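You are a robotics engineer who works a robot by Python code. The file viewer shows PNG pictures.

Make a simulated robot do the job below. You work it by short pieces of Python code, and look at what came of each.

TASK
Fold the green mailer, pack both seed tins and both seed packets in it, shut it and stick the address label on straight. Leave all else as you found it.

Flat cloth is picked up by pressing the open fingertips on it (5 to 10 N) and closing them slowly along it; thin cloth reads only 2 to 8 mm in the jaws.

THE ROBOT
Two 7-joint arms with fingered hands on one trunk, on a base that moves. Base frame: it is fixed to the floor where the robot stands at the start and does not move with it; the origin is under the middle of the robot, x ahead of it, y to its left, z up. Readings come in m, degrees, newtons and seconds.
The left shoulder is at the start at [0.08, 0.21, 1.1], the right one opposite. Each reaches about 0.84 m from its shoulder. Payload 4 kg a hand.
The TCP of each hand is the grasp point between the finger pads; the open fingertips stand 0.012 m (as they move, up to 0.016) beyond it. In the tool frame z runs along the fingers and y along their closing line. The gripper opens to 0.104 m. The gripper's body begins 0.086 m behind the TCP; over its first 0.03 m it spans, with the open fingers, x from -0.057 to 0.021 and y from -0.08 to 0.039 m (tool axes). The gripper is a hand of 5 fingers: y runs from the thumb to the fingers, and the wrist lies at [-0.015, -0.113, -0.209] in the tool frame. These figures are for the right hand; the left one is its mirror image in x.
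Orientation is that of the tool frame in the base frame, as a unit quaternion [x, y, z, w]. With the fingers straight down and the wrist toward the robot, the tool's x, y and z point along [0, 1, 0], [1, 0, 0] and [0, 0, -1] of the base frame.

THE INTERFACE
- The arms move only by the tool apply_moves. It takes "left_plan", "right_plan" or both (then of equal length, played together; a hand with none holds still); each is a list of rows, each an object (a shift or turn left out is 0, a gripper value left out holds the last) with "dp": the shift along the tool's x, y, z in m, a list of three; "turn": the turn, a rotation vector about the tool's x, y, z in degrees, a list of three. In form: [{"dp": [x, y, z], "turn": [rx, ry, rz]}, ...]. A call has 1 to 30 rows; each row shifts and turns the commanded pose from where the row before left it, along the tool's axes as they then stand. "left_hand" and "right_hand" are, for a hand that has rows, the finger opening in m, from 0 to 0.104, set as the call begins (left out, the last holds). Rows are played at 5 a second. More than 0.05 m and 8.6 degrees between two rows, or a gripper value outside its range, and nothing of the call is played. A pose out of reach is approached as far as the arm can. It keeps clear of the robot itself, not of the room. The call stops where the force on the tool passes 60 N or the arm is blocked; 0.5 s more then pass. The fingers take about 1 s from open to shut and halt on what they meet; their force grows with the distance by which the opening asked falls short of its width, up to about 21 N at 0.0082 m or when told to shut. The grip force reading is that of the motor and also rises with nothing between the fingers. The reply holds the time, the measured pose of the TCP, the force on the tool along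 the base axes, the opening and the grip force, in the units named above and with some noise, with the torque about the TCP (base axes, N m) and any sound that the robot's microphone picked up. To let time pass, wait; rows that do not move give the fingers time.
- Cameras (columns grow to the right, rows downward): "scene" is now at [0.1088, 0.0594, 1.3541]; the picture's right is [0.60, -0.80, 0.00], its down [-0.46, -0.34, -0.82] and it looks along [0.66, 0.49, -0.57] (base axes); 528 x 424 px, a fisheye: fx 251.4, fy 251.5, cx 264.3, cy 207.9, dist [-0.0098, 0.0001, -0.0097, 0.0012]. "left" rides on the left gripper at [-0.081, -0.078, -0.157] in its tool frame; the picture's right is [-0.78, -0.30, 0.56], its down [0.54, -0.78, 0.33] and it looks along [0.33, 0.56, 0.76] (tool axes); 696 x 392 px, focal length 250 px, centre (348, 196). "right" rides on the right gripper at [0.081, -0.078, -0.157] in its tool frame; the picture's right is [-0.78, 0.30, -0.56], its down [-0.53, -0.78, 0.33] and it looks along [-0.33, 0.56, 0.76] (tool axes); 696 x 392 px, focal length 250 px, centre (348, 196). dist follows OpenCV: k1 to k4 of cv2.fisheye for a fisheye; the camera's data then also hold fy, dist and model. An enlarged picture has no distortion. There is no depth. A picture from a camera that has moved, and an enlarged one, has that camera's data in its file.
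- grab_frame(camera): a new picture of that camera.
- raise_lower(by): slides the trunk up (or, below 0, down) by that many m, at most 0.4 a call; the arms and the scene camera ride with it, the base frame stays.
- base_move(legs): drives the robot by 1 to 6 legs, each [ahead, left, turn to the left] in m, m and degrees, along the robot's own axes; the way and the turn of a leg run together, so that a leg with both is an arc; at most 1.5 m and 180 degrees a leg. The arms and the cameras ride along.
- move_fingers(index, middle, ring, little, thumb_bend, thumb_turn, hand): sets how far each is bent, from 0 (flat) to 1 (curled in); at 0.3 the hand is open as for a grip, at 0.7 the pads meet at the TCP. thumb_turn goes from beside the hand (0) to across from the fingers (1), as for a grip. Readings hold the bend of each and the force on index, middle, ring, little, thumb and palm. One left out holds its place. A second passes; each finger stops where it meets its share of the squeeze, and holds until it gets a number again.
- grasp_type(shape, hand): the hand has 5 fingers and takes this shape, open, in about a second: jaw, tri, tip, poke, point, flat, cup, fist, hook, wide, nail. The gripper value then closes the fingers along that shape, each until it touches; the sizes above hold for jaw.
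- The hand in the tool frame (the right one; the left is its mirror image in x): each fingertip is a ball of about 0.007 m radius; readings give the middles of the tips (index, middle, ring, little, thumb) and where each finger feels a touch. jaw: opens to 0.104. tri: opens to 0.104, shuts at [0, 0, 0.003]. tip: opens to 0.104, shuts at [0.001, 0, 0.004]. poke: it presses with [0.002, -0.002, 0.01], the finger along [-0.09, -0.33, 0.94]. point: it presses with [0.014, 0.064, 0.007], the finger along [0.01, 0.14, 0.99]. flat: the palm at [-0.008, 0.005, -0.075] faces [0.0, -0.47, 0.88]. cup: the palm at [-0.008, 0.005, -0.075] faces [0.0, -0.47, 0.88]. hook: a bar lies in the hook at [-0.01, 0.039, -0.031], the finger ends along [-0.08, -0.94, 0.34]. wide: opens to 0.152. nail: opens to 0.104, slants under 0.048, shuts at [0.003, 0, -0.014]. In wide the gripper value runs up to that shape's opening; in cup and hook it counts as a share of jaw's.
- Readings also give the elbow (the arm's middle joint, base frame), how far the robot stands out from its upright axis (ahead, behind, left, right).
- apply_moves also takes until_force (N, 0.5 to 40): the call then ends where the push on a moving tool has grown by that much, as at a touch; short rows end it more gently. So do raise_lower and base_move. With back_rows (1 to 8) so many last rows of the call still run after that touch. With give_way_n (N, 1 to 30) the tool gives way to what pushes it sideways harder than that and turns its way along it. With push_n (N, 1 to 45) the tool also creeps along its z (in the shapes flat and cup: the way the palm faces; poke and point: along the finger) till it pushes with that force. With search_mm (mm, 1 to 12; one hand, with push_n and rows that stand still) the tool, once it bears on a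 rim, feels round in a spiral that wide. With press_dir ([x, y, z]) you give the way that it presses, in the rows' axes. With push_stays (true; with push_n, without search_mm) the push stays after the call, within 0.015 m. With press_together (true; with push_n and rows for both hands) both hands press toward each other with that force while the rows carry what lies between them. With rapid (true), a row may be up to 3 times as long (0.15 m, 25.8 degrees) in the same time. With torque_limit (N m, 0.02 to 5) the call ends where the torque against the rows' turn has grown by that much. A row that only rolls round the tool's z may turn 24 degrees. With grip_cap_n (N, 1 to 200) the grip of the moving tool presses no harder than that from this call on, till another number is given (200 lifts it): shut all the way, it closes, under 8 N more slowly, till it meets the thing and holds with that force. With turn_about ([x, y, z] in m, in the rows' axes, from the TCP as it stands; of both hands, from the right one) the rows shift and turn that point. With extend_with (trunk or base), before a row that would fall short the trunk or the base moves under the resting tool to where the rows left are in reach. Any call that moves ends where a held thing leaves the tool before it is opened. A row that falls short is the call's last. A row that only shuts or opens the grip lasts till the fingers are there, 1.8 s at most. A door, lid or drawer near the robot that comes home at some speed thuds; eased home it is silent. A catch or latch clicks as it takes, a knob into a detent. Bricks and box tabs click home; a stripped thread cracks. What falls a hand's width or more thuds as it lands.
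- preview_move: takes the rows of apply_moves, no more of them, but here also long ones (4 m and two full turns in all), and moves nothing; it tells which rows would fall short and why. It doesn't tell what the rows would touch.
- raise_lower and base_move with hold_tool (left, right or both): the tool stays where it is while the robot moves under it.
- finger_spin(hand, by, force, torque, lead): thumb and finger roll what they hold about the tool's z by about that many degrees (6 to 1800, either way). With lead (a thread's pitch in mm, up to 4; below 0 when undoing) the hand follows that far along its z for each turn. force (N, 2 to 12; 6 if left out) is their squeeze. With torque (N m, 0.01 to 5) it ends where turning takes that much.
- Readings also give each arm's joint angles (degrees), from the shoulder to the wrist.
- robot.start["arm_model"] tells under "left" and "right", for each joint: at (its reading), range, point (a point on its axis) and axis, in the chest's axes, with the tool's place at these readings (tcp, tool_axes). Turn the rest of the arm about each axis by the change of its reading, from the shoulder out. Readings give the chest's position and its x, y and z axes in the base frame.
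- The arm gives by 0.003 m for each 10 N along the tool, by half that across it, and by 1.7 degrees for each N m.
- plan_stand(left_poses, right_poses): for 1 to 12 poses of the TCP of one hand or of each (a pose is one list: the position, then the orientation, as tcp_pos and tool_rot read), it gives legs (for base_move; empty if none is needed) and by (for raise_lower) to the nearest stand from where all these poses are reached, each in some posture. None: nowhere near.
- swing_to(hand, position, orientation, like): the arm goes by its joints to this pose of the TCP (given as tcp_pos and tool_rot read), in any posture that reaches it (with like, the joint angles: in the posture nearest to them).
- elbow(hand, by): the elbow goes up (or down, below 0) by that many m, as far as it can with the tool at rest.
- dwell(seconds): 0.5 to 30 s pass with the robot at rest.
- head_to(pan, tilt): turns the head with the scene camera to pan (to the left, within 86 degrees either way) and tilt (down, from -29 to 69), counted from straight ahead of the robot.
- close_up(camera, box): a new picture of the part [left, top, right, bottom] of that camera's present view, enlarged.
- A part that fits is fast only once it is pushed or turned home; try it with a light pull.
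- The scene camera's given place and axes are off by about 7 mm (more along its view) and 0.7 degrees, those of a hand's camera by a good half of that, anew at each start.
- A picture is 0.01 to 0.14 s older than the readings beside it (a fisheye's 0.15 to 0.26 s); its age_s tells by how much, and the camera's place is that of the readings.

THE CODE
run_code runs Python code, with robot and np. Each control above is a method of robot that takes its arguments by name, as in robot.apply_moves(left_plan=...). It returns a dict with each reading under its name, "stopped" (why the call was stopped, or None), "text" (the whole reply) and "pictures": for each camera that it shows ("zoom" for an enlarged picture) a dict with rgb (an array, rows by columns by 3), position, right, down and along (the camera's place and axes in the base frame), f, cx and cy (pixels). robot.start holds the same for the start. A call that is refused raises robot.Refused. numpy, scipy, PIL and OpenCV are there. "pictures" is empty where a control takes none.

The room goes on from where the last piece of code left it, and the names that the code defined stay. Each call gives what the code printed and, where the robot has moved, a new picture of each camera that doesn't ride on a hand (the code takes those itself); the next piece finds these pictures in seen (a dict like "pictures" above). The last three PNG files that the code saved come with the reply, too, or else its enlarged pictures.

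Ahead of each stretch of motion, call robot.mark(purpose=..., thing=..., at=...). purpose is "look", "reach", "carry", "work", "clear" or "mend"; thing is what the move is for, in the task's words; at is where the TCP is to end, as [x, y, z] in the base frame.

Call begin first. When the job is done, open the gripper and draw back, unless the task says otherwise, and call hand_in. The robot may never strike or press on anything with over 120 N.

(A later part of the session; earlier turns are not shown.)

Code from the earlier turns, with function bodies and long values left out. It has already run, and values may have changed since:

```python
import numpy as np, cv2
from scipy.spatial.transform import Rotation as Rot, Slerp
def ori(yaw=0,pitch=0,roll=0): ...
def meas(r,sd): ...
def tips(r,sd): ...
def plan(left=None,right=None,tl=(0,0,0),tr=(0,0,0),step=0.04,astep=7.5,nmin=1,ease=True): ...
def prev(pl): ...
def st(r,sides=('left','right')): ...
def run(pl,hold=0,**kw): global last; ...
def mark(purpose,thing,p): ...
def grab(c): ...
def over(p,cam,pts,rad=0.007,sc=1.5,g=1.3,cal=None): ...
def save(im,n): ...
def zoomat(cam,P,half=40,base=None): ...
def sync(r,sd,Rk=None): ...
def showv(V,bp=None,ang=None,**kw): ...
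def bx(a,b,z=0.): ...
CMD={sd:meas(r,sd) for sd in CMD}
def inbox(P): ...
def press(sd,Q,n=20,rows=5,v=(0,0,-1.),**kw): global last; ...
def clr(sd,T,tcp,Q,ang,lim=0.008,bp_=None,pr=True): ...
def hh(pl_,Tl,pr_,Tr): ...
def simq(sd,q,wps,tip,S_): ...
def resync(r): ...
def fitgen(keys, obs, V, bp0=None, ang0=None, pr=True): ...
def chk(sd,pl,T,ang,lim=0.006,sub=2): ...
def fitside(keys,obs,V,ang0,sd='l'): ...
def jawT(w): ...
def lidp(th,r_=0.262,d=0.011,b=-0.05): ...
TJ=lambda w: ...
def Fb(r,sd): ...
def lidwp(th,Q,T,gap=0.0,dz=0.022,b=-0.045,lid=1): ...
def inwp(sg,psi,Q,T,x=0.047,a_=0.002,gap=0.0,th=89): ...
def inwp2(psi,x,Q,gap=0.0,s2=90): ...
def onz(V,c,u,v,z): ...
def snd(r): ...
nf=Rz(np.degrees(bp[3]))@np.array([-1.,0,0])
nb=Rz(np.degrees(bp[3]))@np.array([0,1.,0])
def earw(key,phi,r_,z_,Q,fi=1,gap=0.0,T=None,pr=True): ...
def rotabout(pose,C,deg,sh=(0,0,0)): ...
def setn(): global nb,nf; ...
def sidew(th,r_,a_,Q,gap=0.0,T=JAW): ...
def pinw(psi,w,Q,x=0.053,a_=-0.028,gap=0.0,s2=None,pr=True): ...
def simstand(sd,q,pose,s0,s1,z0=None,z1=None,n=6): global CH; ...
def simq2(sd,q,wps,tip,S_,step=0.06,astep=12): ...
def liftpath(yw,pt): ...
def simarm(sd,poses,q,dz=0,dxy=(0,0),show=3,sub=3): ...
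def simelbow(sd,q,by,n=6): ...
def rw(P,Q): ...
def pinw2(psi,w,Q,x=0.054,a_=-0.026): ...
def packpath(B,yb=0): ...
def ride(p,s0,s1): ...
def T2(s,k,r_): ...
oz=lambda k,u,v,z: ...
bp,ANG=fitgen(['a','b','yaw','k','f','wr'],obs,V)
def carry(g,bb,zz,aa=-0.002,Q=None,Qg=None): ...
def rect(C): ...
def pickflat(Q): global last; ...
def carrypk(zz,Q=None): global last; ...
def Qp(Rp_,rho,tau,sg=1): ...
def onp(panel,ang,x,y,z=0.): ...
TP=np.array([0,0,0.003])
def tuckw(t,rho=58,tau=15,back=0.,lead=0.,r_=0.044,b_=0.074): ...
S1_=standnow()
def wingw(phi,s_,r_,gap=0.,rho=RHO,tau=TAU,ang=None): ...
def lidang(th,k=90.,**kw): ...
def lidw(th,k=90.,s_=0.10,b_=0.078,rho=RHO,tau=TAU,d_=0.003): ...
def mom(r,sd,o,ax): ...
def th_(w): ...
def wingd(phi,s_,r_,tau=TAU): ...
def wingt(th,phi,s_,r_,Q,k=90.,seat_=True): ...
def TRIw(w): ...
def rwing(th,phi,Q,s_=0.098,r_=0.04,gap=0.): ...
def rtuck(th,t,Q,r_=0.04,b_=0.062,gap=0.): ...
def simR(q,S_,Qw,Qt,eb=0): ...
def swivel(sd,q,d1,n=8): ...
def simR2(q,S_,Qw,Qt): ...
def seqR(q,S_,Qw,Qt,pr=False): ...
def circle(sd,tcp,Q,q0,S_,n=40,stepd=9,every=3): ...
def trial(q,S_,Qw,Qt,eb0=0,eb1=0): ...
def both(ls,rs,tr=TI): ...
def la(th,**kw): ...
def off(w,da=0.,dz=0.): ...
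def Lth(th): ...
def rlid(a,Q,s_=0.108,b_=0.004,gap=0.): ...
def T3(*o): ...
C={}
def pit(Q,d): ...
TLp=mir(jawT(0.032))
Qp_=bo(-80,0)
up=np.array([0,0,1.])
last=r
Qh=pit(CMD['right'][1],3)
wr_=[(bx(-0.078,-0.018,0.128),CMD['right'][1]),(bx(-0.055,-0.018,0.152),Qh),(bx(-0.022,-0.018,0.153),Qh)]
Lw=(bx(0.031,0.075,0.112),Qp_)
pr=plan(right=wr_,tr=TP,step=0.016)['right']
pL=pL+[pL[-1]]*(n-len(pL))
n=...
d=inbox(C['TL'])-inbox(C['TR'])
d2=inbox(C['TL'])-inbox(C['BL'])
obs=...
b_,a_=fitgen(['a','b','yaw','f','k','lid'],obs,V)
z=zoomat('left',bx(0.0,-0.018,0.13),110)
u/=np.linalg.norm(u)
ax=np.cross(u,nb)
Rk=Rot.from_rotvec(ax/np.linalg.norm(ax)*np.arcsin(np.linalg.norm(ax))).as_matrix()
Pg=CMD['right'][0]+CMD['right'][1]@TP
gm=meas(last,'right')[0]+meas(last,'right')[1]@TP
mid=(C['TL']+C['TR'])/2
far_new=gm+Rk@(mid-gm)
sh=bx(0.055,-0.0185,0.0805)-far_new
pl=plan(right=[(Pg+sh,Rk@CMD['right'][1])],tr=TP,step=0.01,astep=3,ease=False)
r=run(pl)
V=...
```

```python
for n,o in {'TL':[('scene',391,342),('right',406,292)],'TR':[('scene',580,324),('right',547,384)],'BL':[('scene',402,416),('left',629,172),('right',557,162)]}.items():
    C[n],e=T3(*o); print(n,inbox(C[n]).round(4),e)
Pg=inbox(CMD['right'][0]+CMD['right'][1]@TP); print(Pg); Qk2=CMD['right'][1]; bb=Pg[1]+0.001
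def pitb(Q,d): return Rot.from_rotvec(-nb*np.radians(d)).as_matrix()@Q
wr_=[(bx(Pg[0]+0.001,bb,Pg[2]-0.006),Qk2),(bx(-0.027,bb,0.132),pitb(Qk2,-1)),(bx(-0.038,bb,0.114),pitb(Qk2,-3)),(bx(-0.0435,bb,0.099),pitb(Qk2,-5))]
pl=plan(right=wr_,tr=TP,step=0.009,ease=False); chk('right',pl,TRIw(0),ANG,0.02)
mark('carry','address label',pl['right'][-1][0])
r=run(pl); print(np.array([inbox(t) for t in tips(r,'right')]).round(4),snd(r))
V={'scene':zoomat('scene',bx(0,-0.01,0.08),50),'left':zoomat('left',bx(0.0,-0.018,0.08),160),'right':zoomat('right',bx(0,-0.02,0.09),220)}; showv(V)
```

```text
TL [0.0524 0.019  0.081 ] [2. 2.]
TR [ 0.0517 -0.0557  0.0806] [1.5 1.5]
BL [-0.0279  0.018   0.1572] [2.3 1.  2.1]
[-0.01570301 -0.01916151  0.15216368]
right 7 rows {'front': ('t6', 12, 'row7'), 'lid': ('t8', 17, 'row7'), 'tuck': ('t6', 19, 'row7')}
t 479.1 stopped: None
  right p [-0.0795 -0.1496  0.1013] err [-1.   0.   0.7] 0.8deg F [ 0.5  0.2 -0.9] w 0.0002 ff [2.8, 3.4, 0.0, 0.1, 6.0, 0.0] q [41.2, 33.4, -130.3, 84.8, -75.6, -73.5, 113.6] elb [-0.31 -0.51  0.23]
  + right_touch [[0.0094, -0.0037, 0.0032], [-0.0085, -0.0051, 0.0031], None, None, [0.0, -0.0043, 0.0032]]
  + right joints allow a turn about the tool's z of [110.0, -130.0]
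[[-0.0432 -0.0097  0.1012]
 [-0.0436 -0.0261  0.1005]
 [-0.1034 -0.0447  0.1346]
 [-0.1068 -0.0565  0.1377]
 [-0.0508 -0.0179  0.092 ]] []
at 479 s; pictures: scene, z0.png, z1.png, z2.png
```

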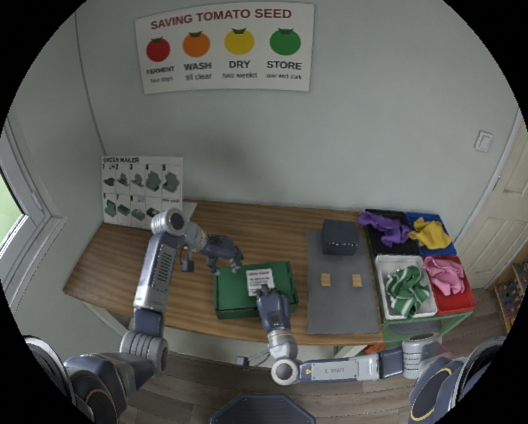

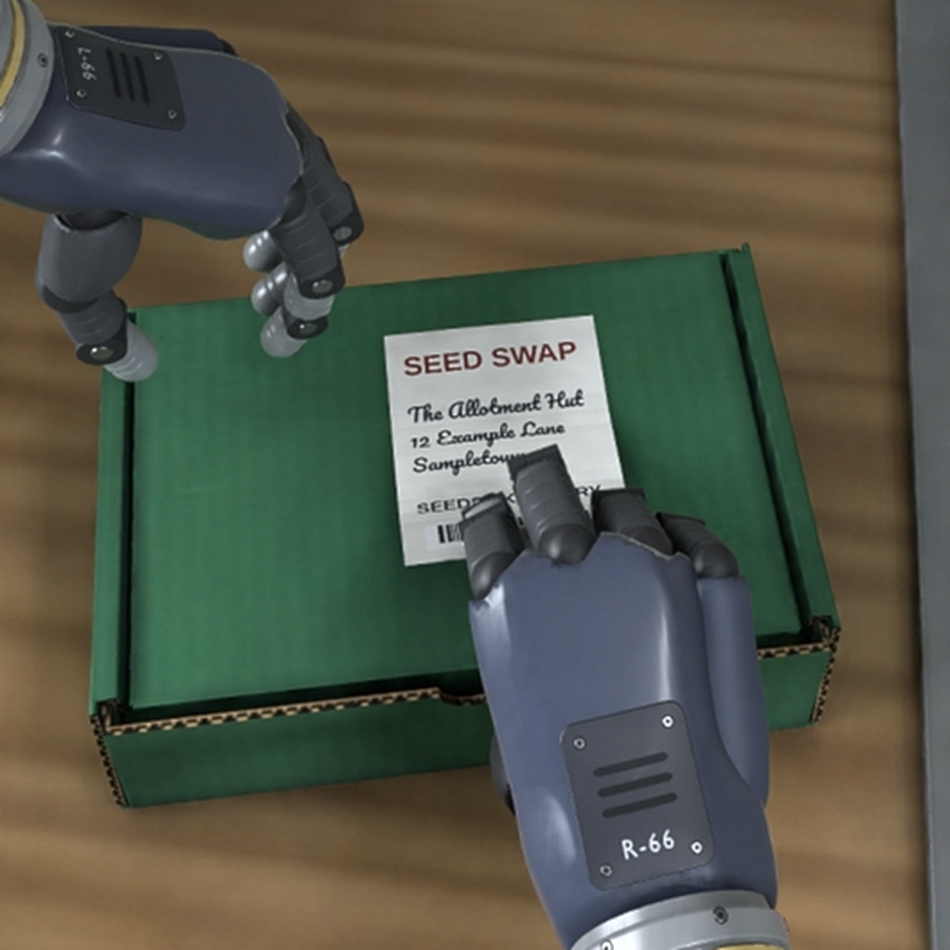

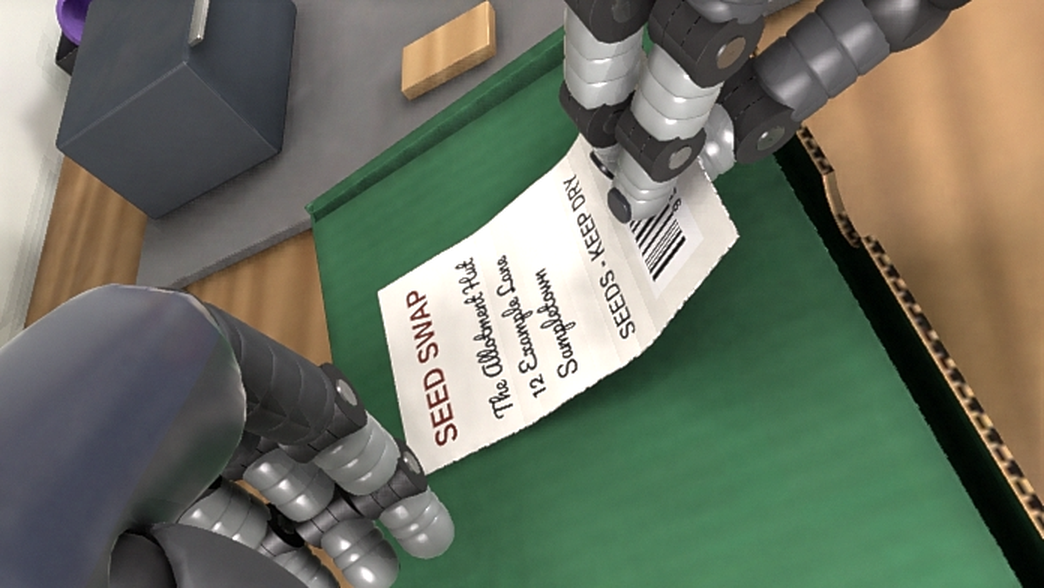

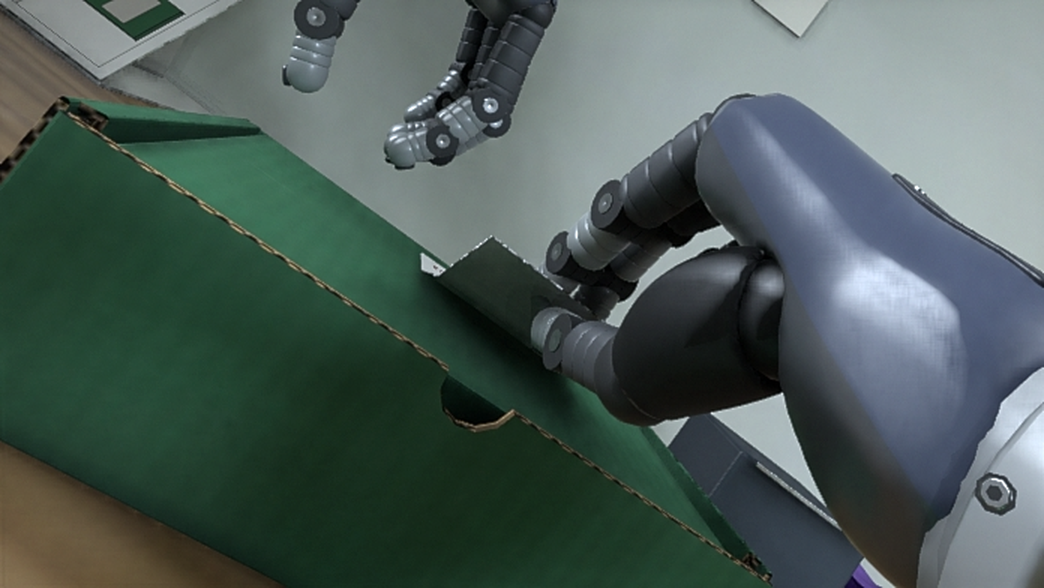

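```python
Pp=bx(0.024,-0.0185,0.0855)
pL=plan(left=[(Pp+nb*0.04+up*0.022,Qp_),(Pp+nb*0.005+up*0.012,Qp_),(Pp+up*0.002,Qp_)],step=0.022)['left']; n=len(pL)
pr=plan(right=[(bx(-0.040,bb,0.0955),CMD['right'][1])],tr=TP,nmin=3,ease=False)['right']; pr=pr+[pr[-1]]*(n-3)
print(hh(pL[-1],TLp,pr[-1],TRIw(0)),clr('right',TRIw(0),*pr[-1],ANG,0.02))
mark('work','address label (press it on)',Pp)
r=run({'left':pL,'right':pr}); print(np.array([inbox(t) for t in tips(r,'left')]).round(4))
V={'scene':zoomat('scene',bx(0,-0.01,0.08),50),'left':grab('left'),'right':zoomat('right',bx(0,-0.02,0.09),220)}; showv(V)
```

```text
('l7', 'm7', 17) {'front': ('t6', 9), 'lid': ('t8', 14), 'tuck': ('t6', 15)}
t 480.8 stopped: None
  left p [-0.013  -0.1332  0.0878] err [-2.7  1.   0.3] 0.4deg F [-0.6  0.8 -0.7] w 0.0344 ff [0.1, 0.0, 0.0, 0.1, 0.0, 0.0] q [-0.1, 35.1, -18.4, 67.8, 40.6, -79.6, -55.0] elb [-0.33  0.04  0.22]
  right p [-0.0753 -0.1501  0.0995] err [-0.2 -1.3  2.4] 0.7deg F [-0.9  0.4  0.6] w 0.0002 ff [2.8, 3.4, 0.0, 0.1, 6.1, 0.0] q [40.5, 33.3, -129.4, 83.8, -75.7, -72.9, 114.2] elb [-0.31 -0.51  0.23]
  + right_touch [[0.0097, -0.003, 0.0032], [-0.0077, -0.0048, 0.0027], None, None, [0.0, -0.0036, 0.0022]]
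  + left joints allow a turn about the tool's z of [70.0, -180.0]
  + right joints allow a turn about the tool's z of [110.0, -130.0]
[[ 0.0198 -0.0417  0.0839]
 [ 0.037  -0.0379  0.0845]
 [ 0.0531 -0.0365  0.0874]
 [ 0.0682 -0.035   0.0993]
 [ 0.0175  0.0075  0.0839]]
at 481 s; pictures: scene, z0.png, z1.png, z2.png
```

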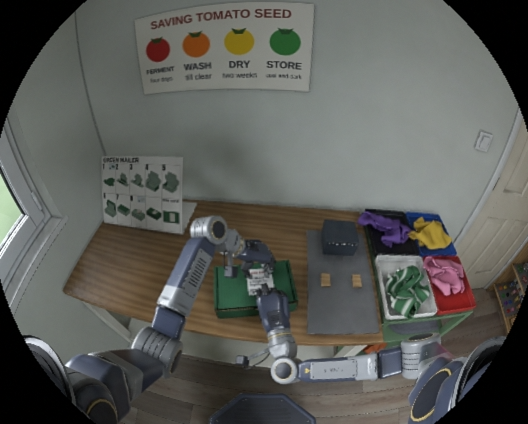

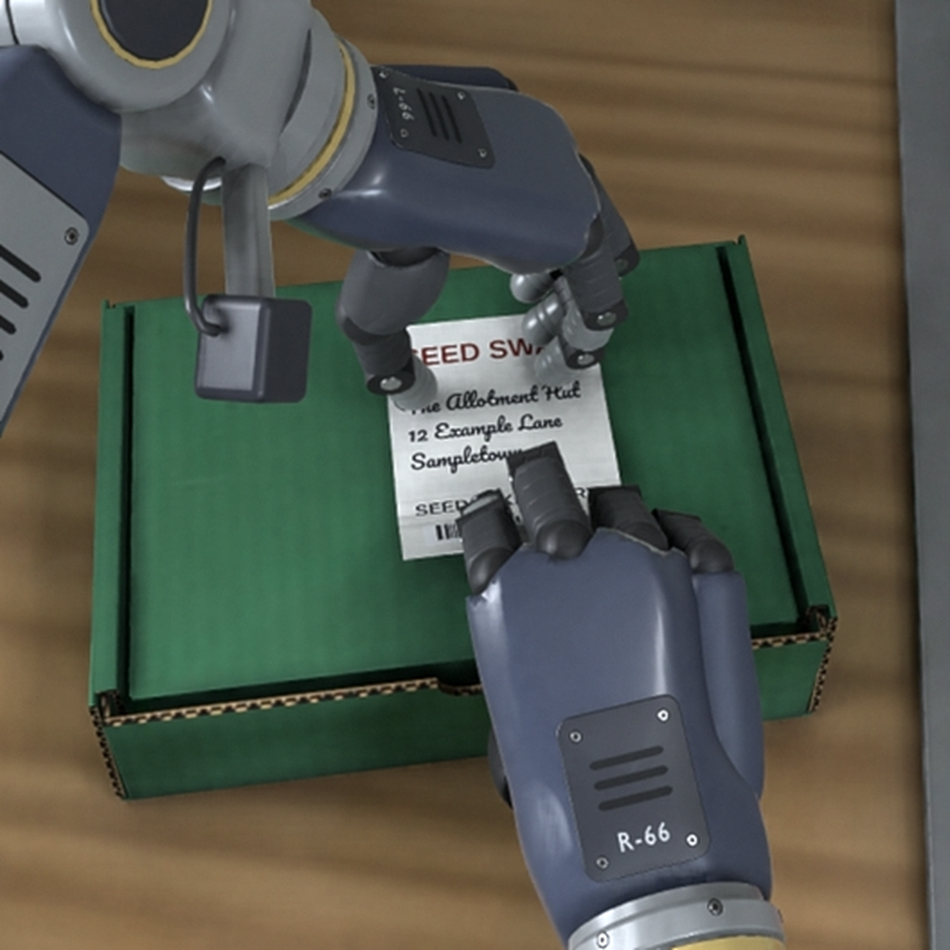

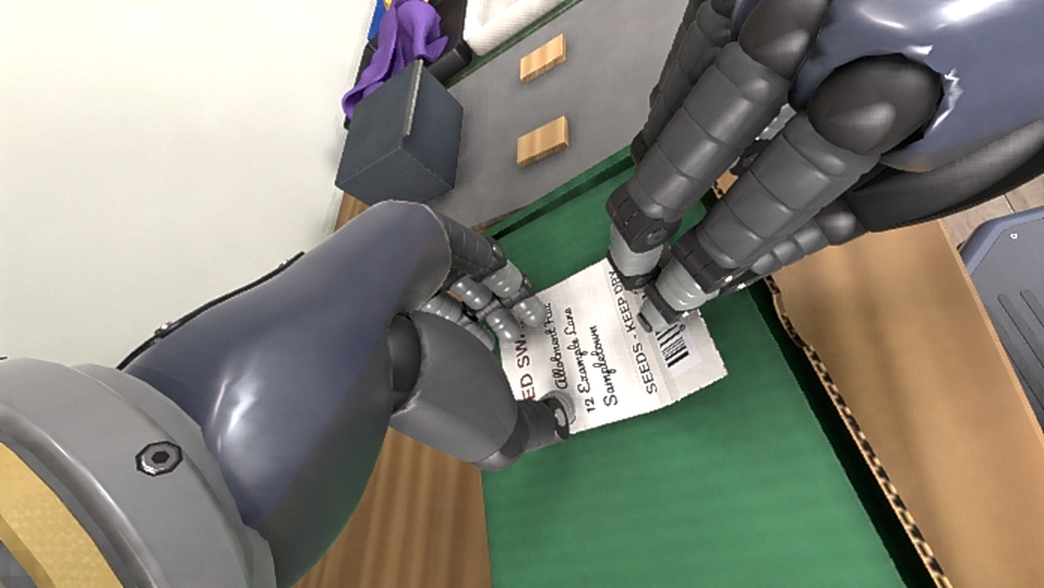

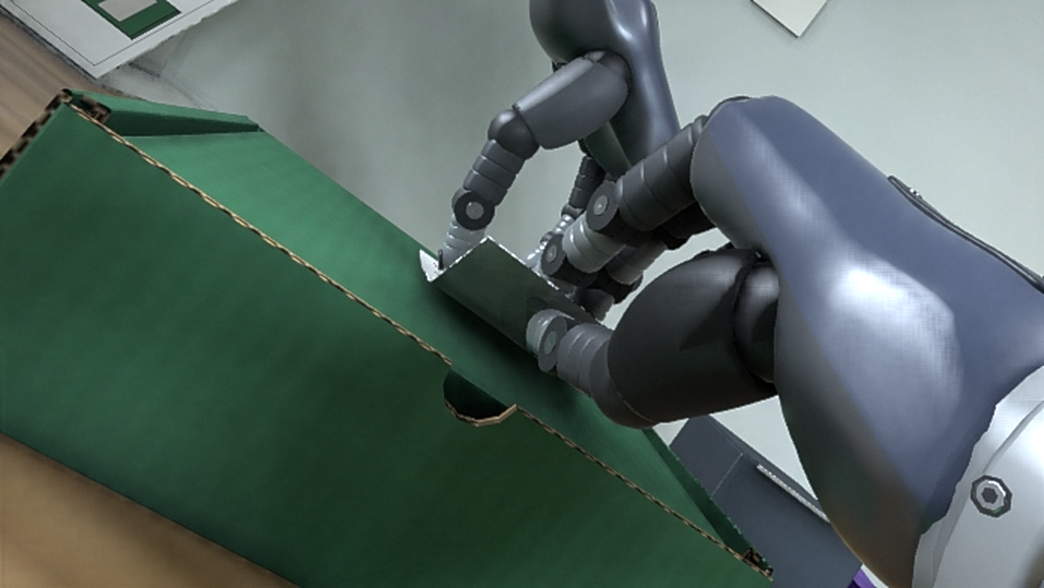

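```python
bp[0]+=0.003; bp[1]+=0.0007
r=press('left',Qp_,n=16,rows=8); print(np.array([inbox(t) for t in tips(r,'left')]).round(4),snd(r),Fb(r,'right'))
mark('clear','address label',CMD['right'][0]+nf*0.04)
r=robot.apply_moves(right_plan=[{}],right_hand=0.014); last=r; st(r); print(np.array([inbox(t) for t in tips(r,'right')]).round(4),Fb(r,'right'),snd(r))
V={'scene':zoomat('scene',bx(0,-0.01,0.08),50),'left':grab('left'),'right':zoomat('right',bx(-0.03,-0.02,0.09),150)}; showv(V)
```

```text
t 482.8 stopped: None
  left p [-0.0109 -0.1325  0.0846] err [-1.1  0.7  8.8] 0.5deg F [-2.1  1.3 17.7] w 0.0334 ff [3.8, 3.9, 0.0, 0.1, 9.3, 0.0] q [-0.2, 35.0, -18.3, 66.9, 41.0, -78.4, -55.9] elb [-0.33  0.04  0.22]
  + left_mean force [-1.67, -0.68, 13.45]
  + left_still pressing with 16
  + left_touch [[-0.0092, 0.0252, 0.012], [0.0142, 0.0216, 0.0107], None, None, [-0.0047, -0.0276, 0.0121]]
  + right_mean force [0.09, 0.28, -0.02]
  + right_touch [[0.0082, -0.0028, 0.0029], [-0.0075, -0.0051, 0.0032], None, None, [0.0004, -0.0042, 0.0034]]
  + left joints allow a turn about the tool's z of [60.0, -180.0]
[[ 0.0189 -0.0416  0.0809]
 [ 0.0361 -0.0379  0.0816]
 [ 0.0522 -0.0364  0.0846]
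 [ 0.0671 -0.0348  0.0966]
 [ 0.0167  0.0076  0.0804]] [] [ 0.2 -0.2 -0.5]
t 484.3 stopped: None
  left p [-0.0107 -0.1329  0.0847] err [-0.9  0.3  8.9] 0.6deg F [-2.  -0.7 16.1] w 0.0334 ff [1.0, 8.2, 0.0, 0.0, 6.8, 0.0] q [-0.2, 34.8, -18.3, 67.1, 40.9, -78.3, -55.8] elb [-0.33  0.04  0.22]
  right p [-0.0757 -0.1501  0.0985] err [-0.5 -1.3  1.4] 0.8deg F [-0.5  1.9 -0.2] w 0.0197 ff [0.1, 0.1, 0.1, 0.1, 0.5, 0.1] q [40.4, 33.2, -129.1, 83.5, -75.7, -72.7, 114.3] elb [-0.31 -0.51  0.23]
  + left_mean force [-1.77, -0.85, 16.21]
  + left_still pressing with 16
  + left_touch [[-0.0101, 0.0249, 0.0116], [0.0131, 0.0226, 0.0123], None, None, [-0.0049, -0.0281, 0.0119]]
  + right_mean force [-0.27, 0.9, -0.09]
  + right_touch [None, None, None, None, [0.0, -0.0148, 0.0002]]
  + right joints allow a turn about the tool's z of [110.0, -130.0]
[[-0.0363 -0.0089  0.1081]
 [-0.0345 -0.0264  0.109 ]
 [-0.0955 -0.047   0.1253]
 [-0.1011 -0.0586  0.129 ]
 [-0.0562 -0.0206  0.0781]] [-0.   2.  -0.2] []
at 484 s; pictures: scene, z0.png, z1.png, z2.png
```

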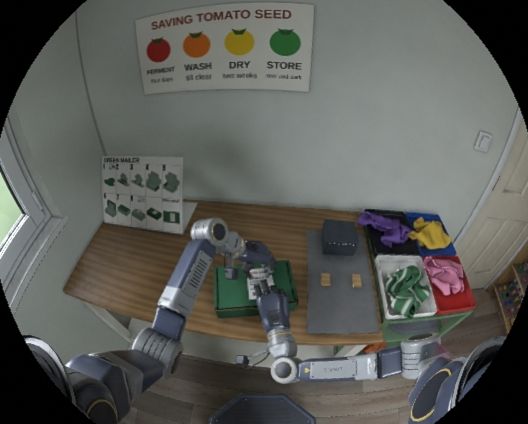

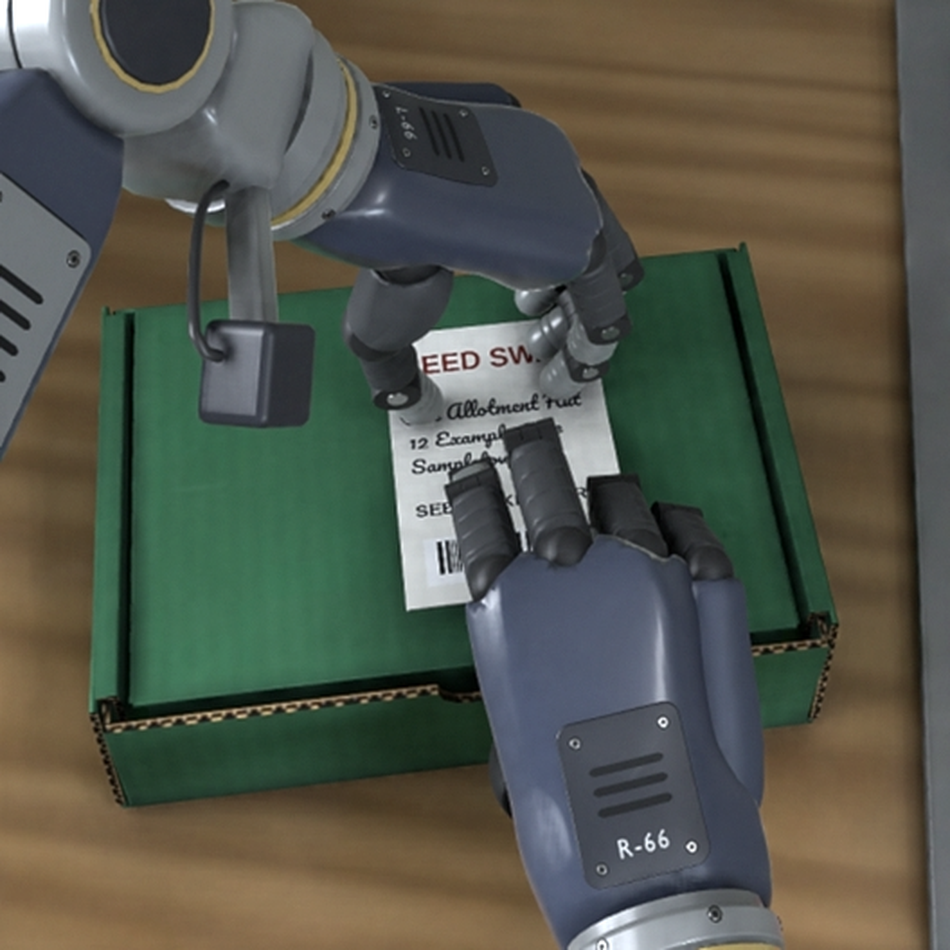

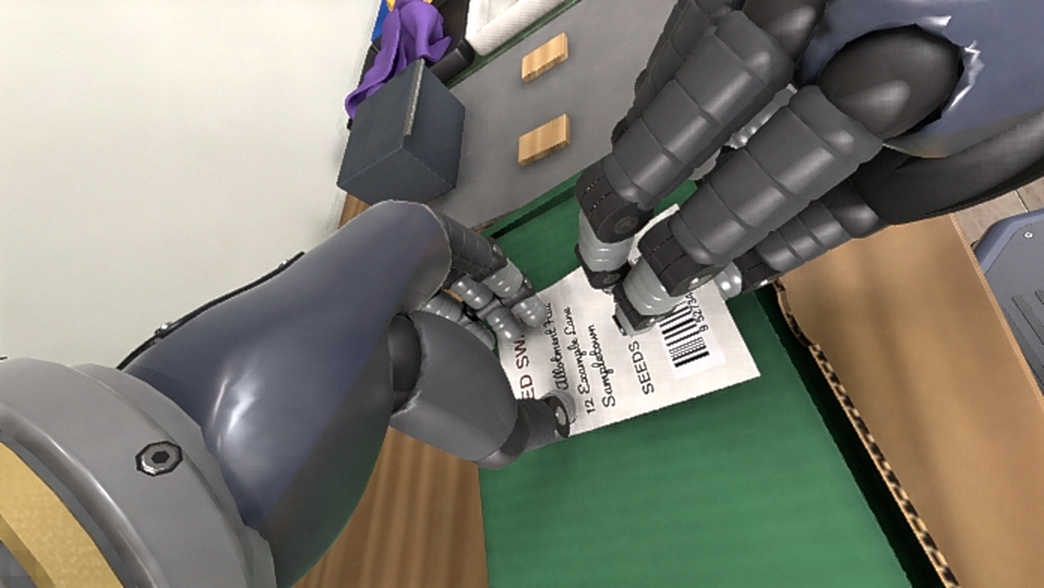

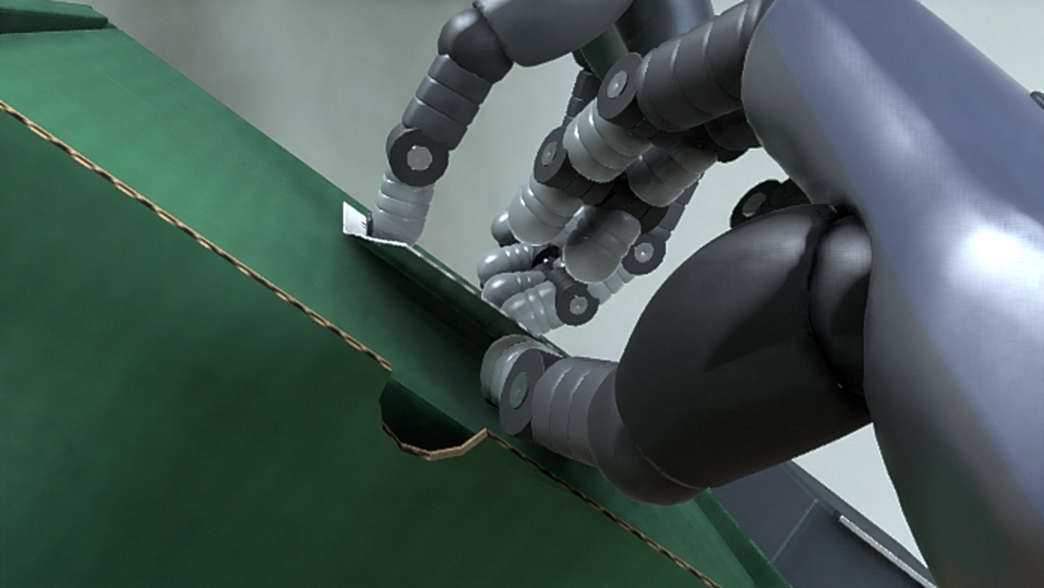

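```python
P0,Q0=CMD['right']
pl={'right':[(P0+nf*x+up*z+nb*0.001,Q0) for x,z in ((0.002,0.003),(0.006,0.005),(0.011,0.005),(0.016,0.005),(0.022,0.005))]}
r=run(pl,until_force=3); print(np.array([inbox(t) for t in tips(r,'right')]).round(4),Fb(r,'right'),Fb(r,'left'),r['left_finger forces'],snd(r))
V={'scene':zoomat('scene',bx(0,-0.01,0.08),50),'left':grab('left'),'right':zoomat('right',bx(-0.03,-0.02,0.09),150)}; showv(V)
```

```text
t 486.5 stopped: None
  right p [-0.0966 -0.1543  0.1023] err [ 0.2 -1.5  0.2] 0.8deg F [ 0.5  1.3 -0.3] w 0.0141 ff [0.0, 0.0, 0.0, 0.1, 0.1, 0.0] q [42.7, 33.3, -133.9, 86.5, -75.9, -76.0, 113.0] elb [-0.31 -0.52  0.24]
  + left_still pressing with 16
  + left_touch [[-0.0101, 0.0247, 0.0121], [0.0138, 0.0217, 0.0106], None, None, [-0.0019, -0.0275, 0.0117]]
  + right joints allow a turn about the tool's z of [80.0, -310.0]
[[-0.0577 -0.0082  0.1119]
 [-0.0559 -0.0257  0.1128]
 [-0.1164 -0.046   0.1284]
 [-0.122  -0.0582  0.1322]
 [-0.0733 -0.0209  0.0886]] [ 0.8  1.1 -0.3] [-1.8  0.3 14.9] [3.9, 5.5, 0.0, 0.0, 6.2, 0.1] []
at 486 s; pictures: scene, z0.png, z1.png, z2.png
```

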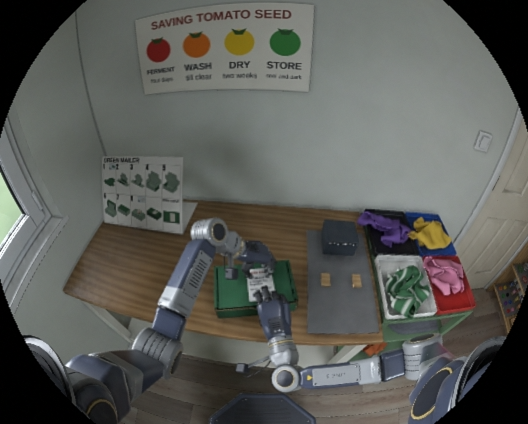

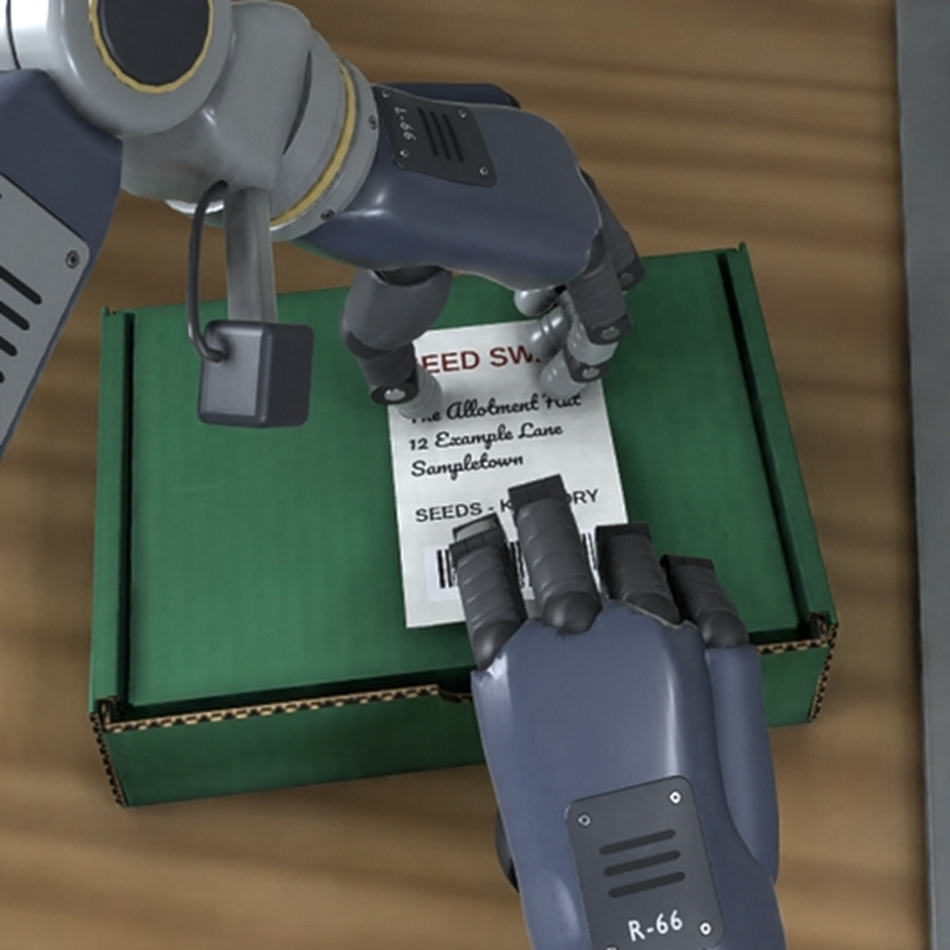

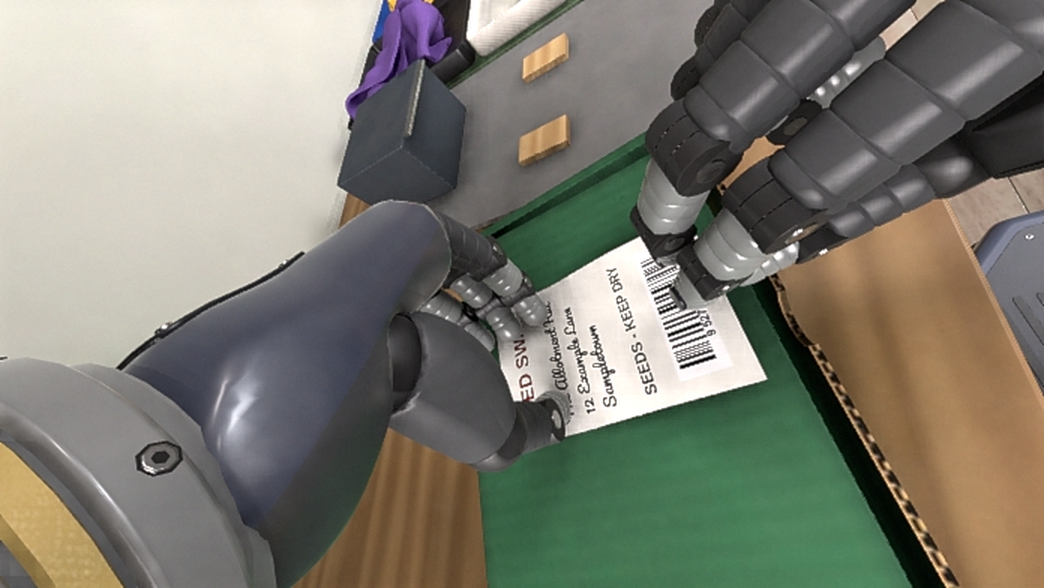

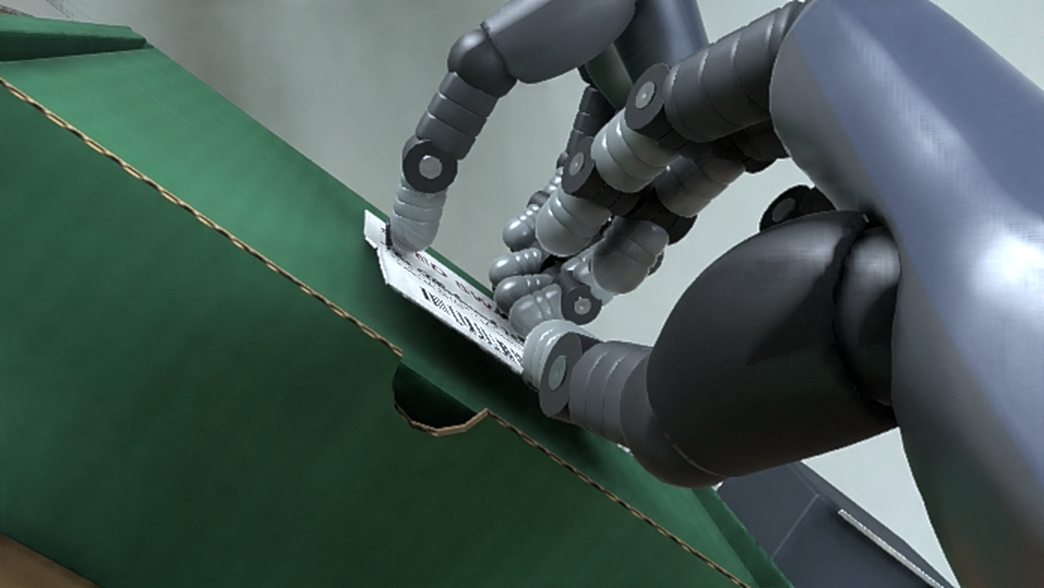

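```python
P0,Q0=CMD['right']
Rend=(np.array([-0.05,-0.38,0.21]),ori(5,45))
mark('clear','address label',Rend[0])
wr_=[(P0+nf*0.004+up*0.012-nb*0.004,Q0),(P0+nf*0.002+up*0.045-nb*0.045,Q0)]
print(simq('right',np.array(last['right_joint angles']),wr_+[Rend],(0,0,0),S1_)[1])
r=run(plan(right=wr_,step=0.025,ease=False)); print(r['left_finger forces'])
P2=bx(-0.011,-0.0185,0.083); PL0=meas(last,'left')[0]
pr=plan(right=[Rend])['right']; n=len(pr)
CMD['left']=(PL0,Qp_)
pL=plan(left=[(PL0+up*0.011,Qp_),(P2*0.6+PL0*0.4+up*0.015,Qp_),(P2+up*0.005,Qp_)],step=0.014,ease=False)['left']; print(n,len(pL))
V={'scene':zoomat('scene',bx(0,-0.01,0.08),50),'left':grab('left')}; showv(V)
```

```text
ey0.35 err0.000 q4min92 marg6 q[  76.   72. -138.  121.  -48.  -64.  115.]
t 487.6 stopped: None
  right p [-0.0888 -0.197   0.1453] err [-0.2  0.1 -1.8] 0.8deg F [-0.8 -0.3  0.3] w 0.0141 ff [0.0, 0.1, 0.0, 0.1, 0.0, 0.1] q [50.9, 43.5, -140.0, 99.2, -72.1, -76.3, 111.3] elb [-0.3  -0.56  0.27]
  + left_still pressing with 16
  + left_touch [[-0.0103, 0.0258, 0.0123], [0.0118, 0.0224, 0.0104], None, None, [-0.0022, -0.0276, 0.0122]]
  + right joints allow a turn about the tool's z of [260.0, -130.0]
[0.6, 6.2, 0.1, 0.1, 9.0, 0.0]
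6 4
at 488 s; pictures: scene, z0.png, z1.png
```

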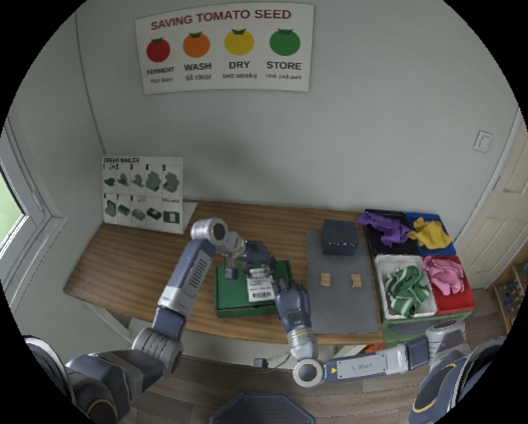

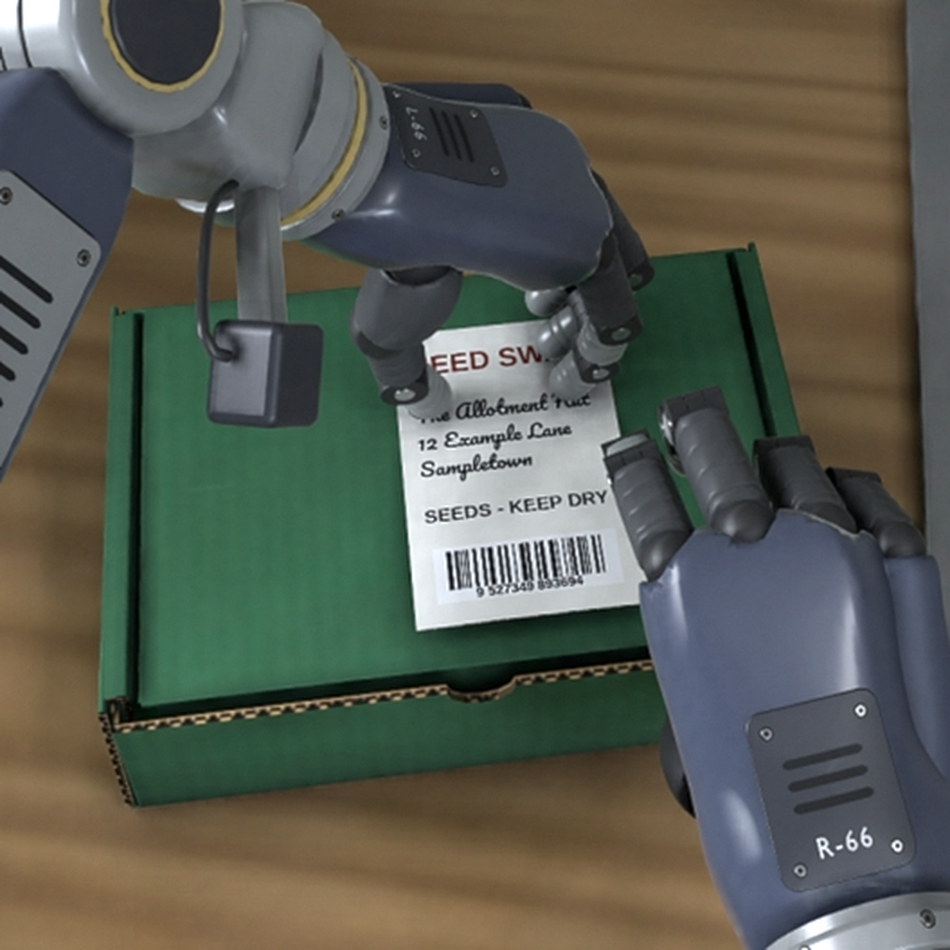

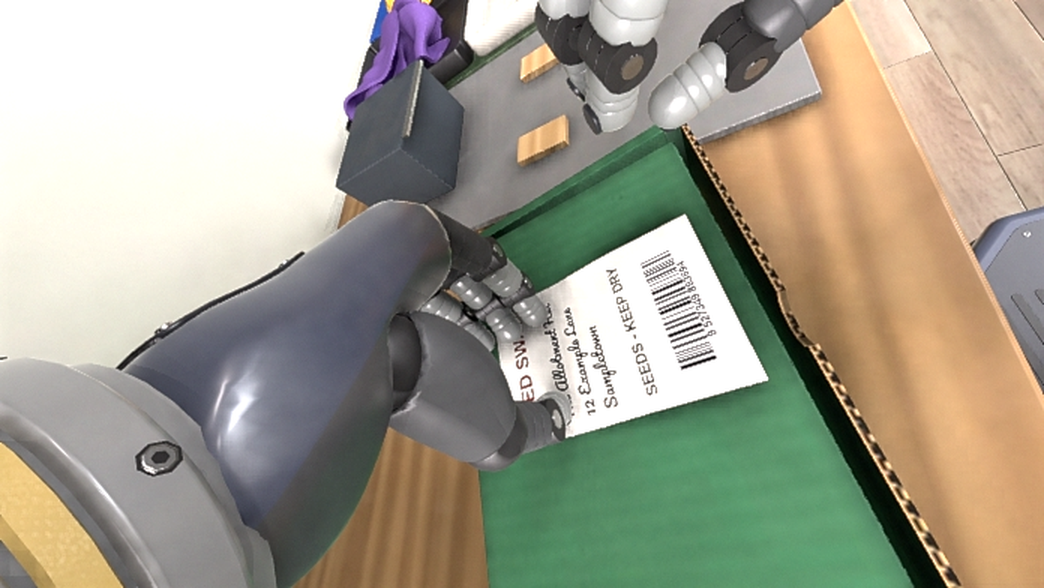

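```python
sync(last,'left',Qp_); print(CMD['left'][0]-PL0)
Rend=(np.array([-0.02,-0.37,0.20]),ori(8,42))
pr=plan(right=[Rend])['right']; n=len(pr)
pL=plan(left=[(PL0+up*0.010,Qp_),(P2*0.6+PL0*0.4+up*0.016,Qp_),(P2+up*0.006,Qp_)],step=0.014,ease=False,nmin=n)['left']
m=max(n,len(pL)); pl={'left':pL+[pL[-1]]*(m-len(pL)),'right':pr+[pr[-1]]*(m-n)}
print(simq('right',np.array(last['right_joint angles']),[Rend],(0,0,0),S1_)[1],min(hh(a,TLp,b,TRIw(0.06))[2] for a,b in zip(pl['left'],pl['right']))); r=prev(pl)
if 'every row' in r['text']:
    mark('work','address label (press it on)',P2)
    r=run(pl,right_hand=0.06); resync(r); CMD['left']=(CMD['left'][0],Qp_); print(np.array([inbox(t) for t in tips(r,'left')]).round(4))
    V={'scene':zoomat('scene',bx(0,-0.01,0.08),50),'left':grab('left'),'right':zoomat('right',bx(0,-0.02,0.07),120)}; showv(V)
```

```text
[ 0.00049761  0.00027818 -0.0078    ]
ey0.40 err0.000 q4min102 marg7 q[  71.   74. -132.  116.  -41.  -57.  115.] 48
6 rows: every row is in reach
left fingertips at the last pose, as now bent (base frame): [[0.547, 0.524, 0.885], [0.559, 0.536, 0.885], [0.571, 0.547, 0.889], [0.583, 0.558, 0.901], [0.518, 0.564, 0.886]]
right fingertips at the last pose, as now bent (base frame): [[0.651, 0.355, 1.007], [0.66, 0.34, 1.007], [0.62, 0.298, 1.037], [0.622, 0.285, 1.041], [0.636, 0.336, 0.988]]
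t 489.9 stopped: None
  left p [-0.0433 -0.1425  0.0884] err [-2.  -1.2 -0.6] 0.4deg F [-1.1 -1.5  0.5] w 0.0352 ff [0.0, 0.1, 0.0, 0.0, 0.0, 0.0] q [0.1, 29.4, -19.2, 75.7, 38.8, -80.9, -52.5] elb [-0.35  0.04  0.21]
  right p [-0.0218 -0.3725  0.2001] err [-1.8 -2.5  0.1] 0.6deg F [0.2 0.1 0.1] w 0.0597 ff [0.1, 0.1, 0.0, 0.0, 0.0, 0.1] q [72.5, 72.7, -133.4, 116.5, -43.7, -57.4, 115.4] elb [-0.34 -0.67  0.4 ]
  + left joints allow a turn about the tool's z of [100.0, -210.0]
  + right joints allow a turn about the tool's z of [110.0, -60.0]
[[-0.0149 -0.044   0.0845]
 [ 0.0024 -0.0411  0.0849]
 [ 0.0183 -0.0388  0.0881]
 [ 0.0334 -0.0373  0.1   ]
 [-0.018   0.0055  0.0858]]
at 490 s; pictures: scene, z0.png, z1.png, z2.png
```

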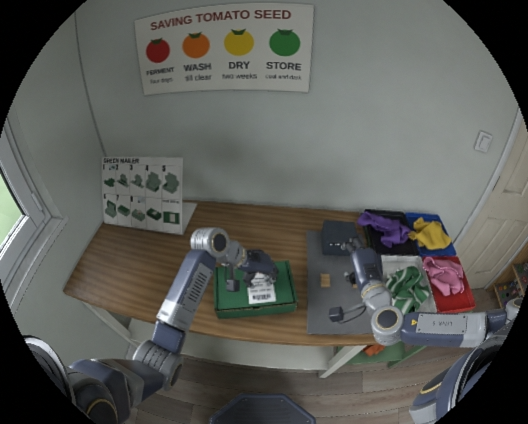

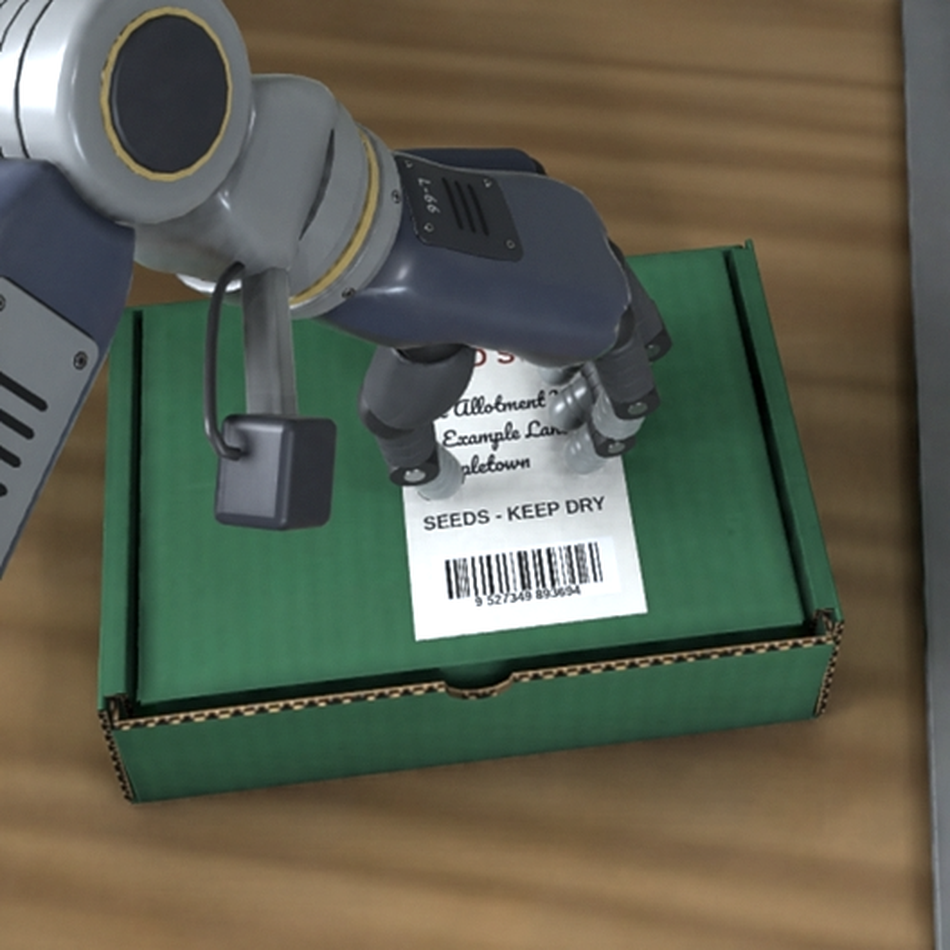

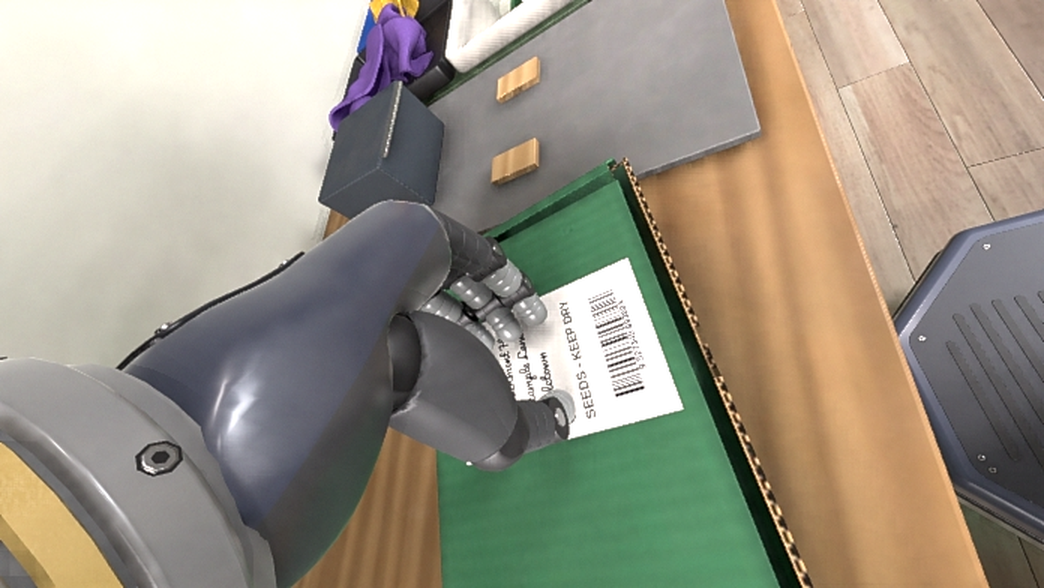

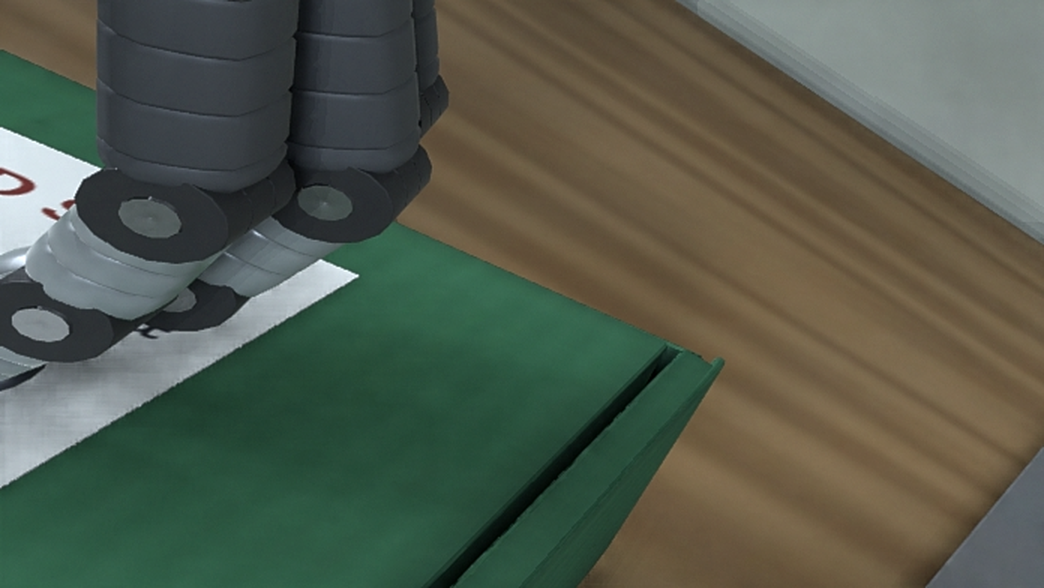

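```python
mark('work','address label (press it on)',np.array([-0.0433,-0.1425,0.082]))
r=press('left',Qp_,n=13,rows=7)
print(np.round([inbox(t) for t in tips(r,'left')],4))
print(r['left_finger forces'])
zoomat('scene',bx(0,-0.01,0.07),50)
```

```text
t 491.8 stopped: None
  left p [-0.0429 -0.1428  0.0818] err [-0.2 -0.9  5.5] 0.7deg F [-0.5 -1.9 11. ] w 0.0322 ff [3.4, 4.0, 0.0, 0.0, 4.0, 0.0] q [0.1, 29.0, -19.0, 74.8, 39.3, -79.3, -53.6] elb [-0.35  0.04  0.21]
  + left_mean force [0.09, -0.53, 9.98]
  + left_still pressing with 13
  + left_touch [[-0.0097, 0.0227, 0.0125], [0.0137, 0.0203, 0.0115], None, None, [-0.0037, -0.0216, 0.0108]]
  + right_mean force [-0.05, 0.04, -0.05]
  + left joints allow a turn about the tool's z of [90.0, -200.0]
[[-0.0146 -0.0419  0.0777]
 [ 0.0021 -0.0394  0.0787]
 [ 0.0187 -0.0391  0.0818]
 [ 0.0337 -0.0375  0.0938]
 [-0.0158 -0.0003  0.08  ]]
[3.4, 4.0, 0.0, 0.0, 4.0, 0.0]
at 492 s; pictures: scene, 1208_zoom.png
```

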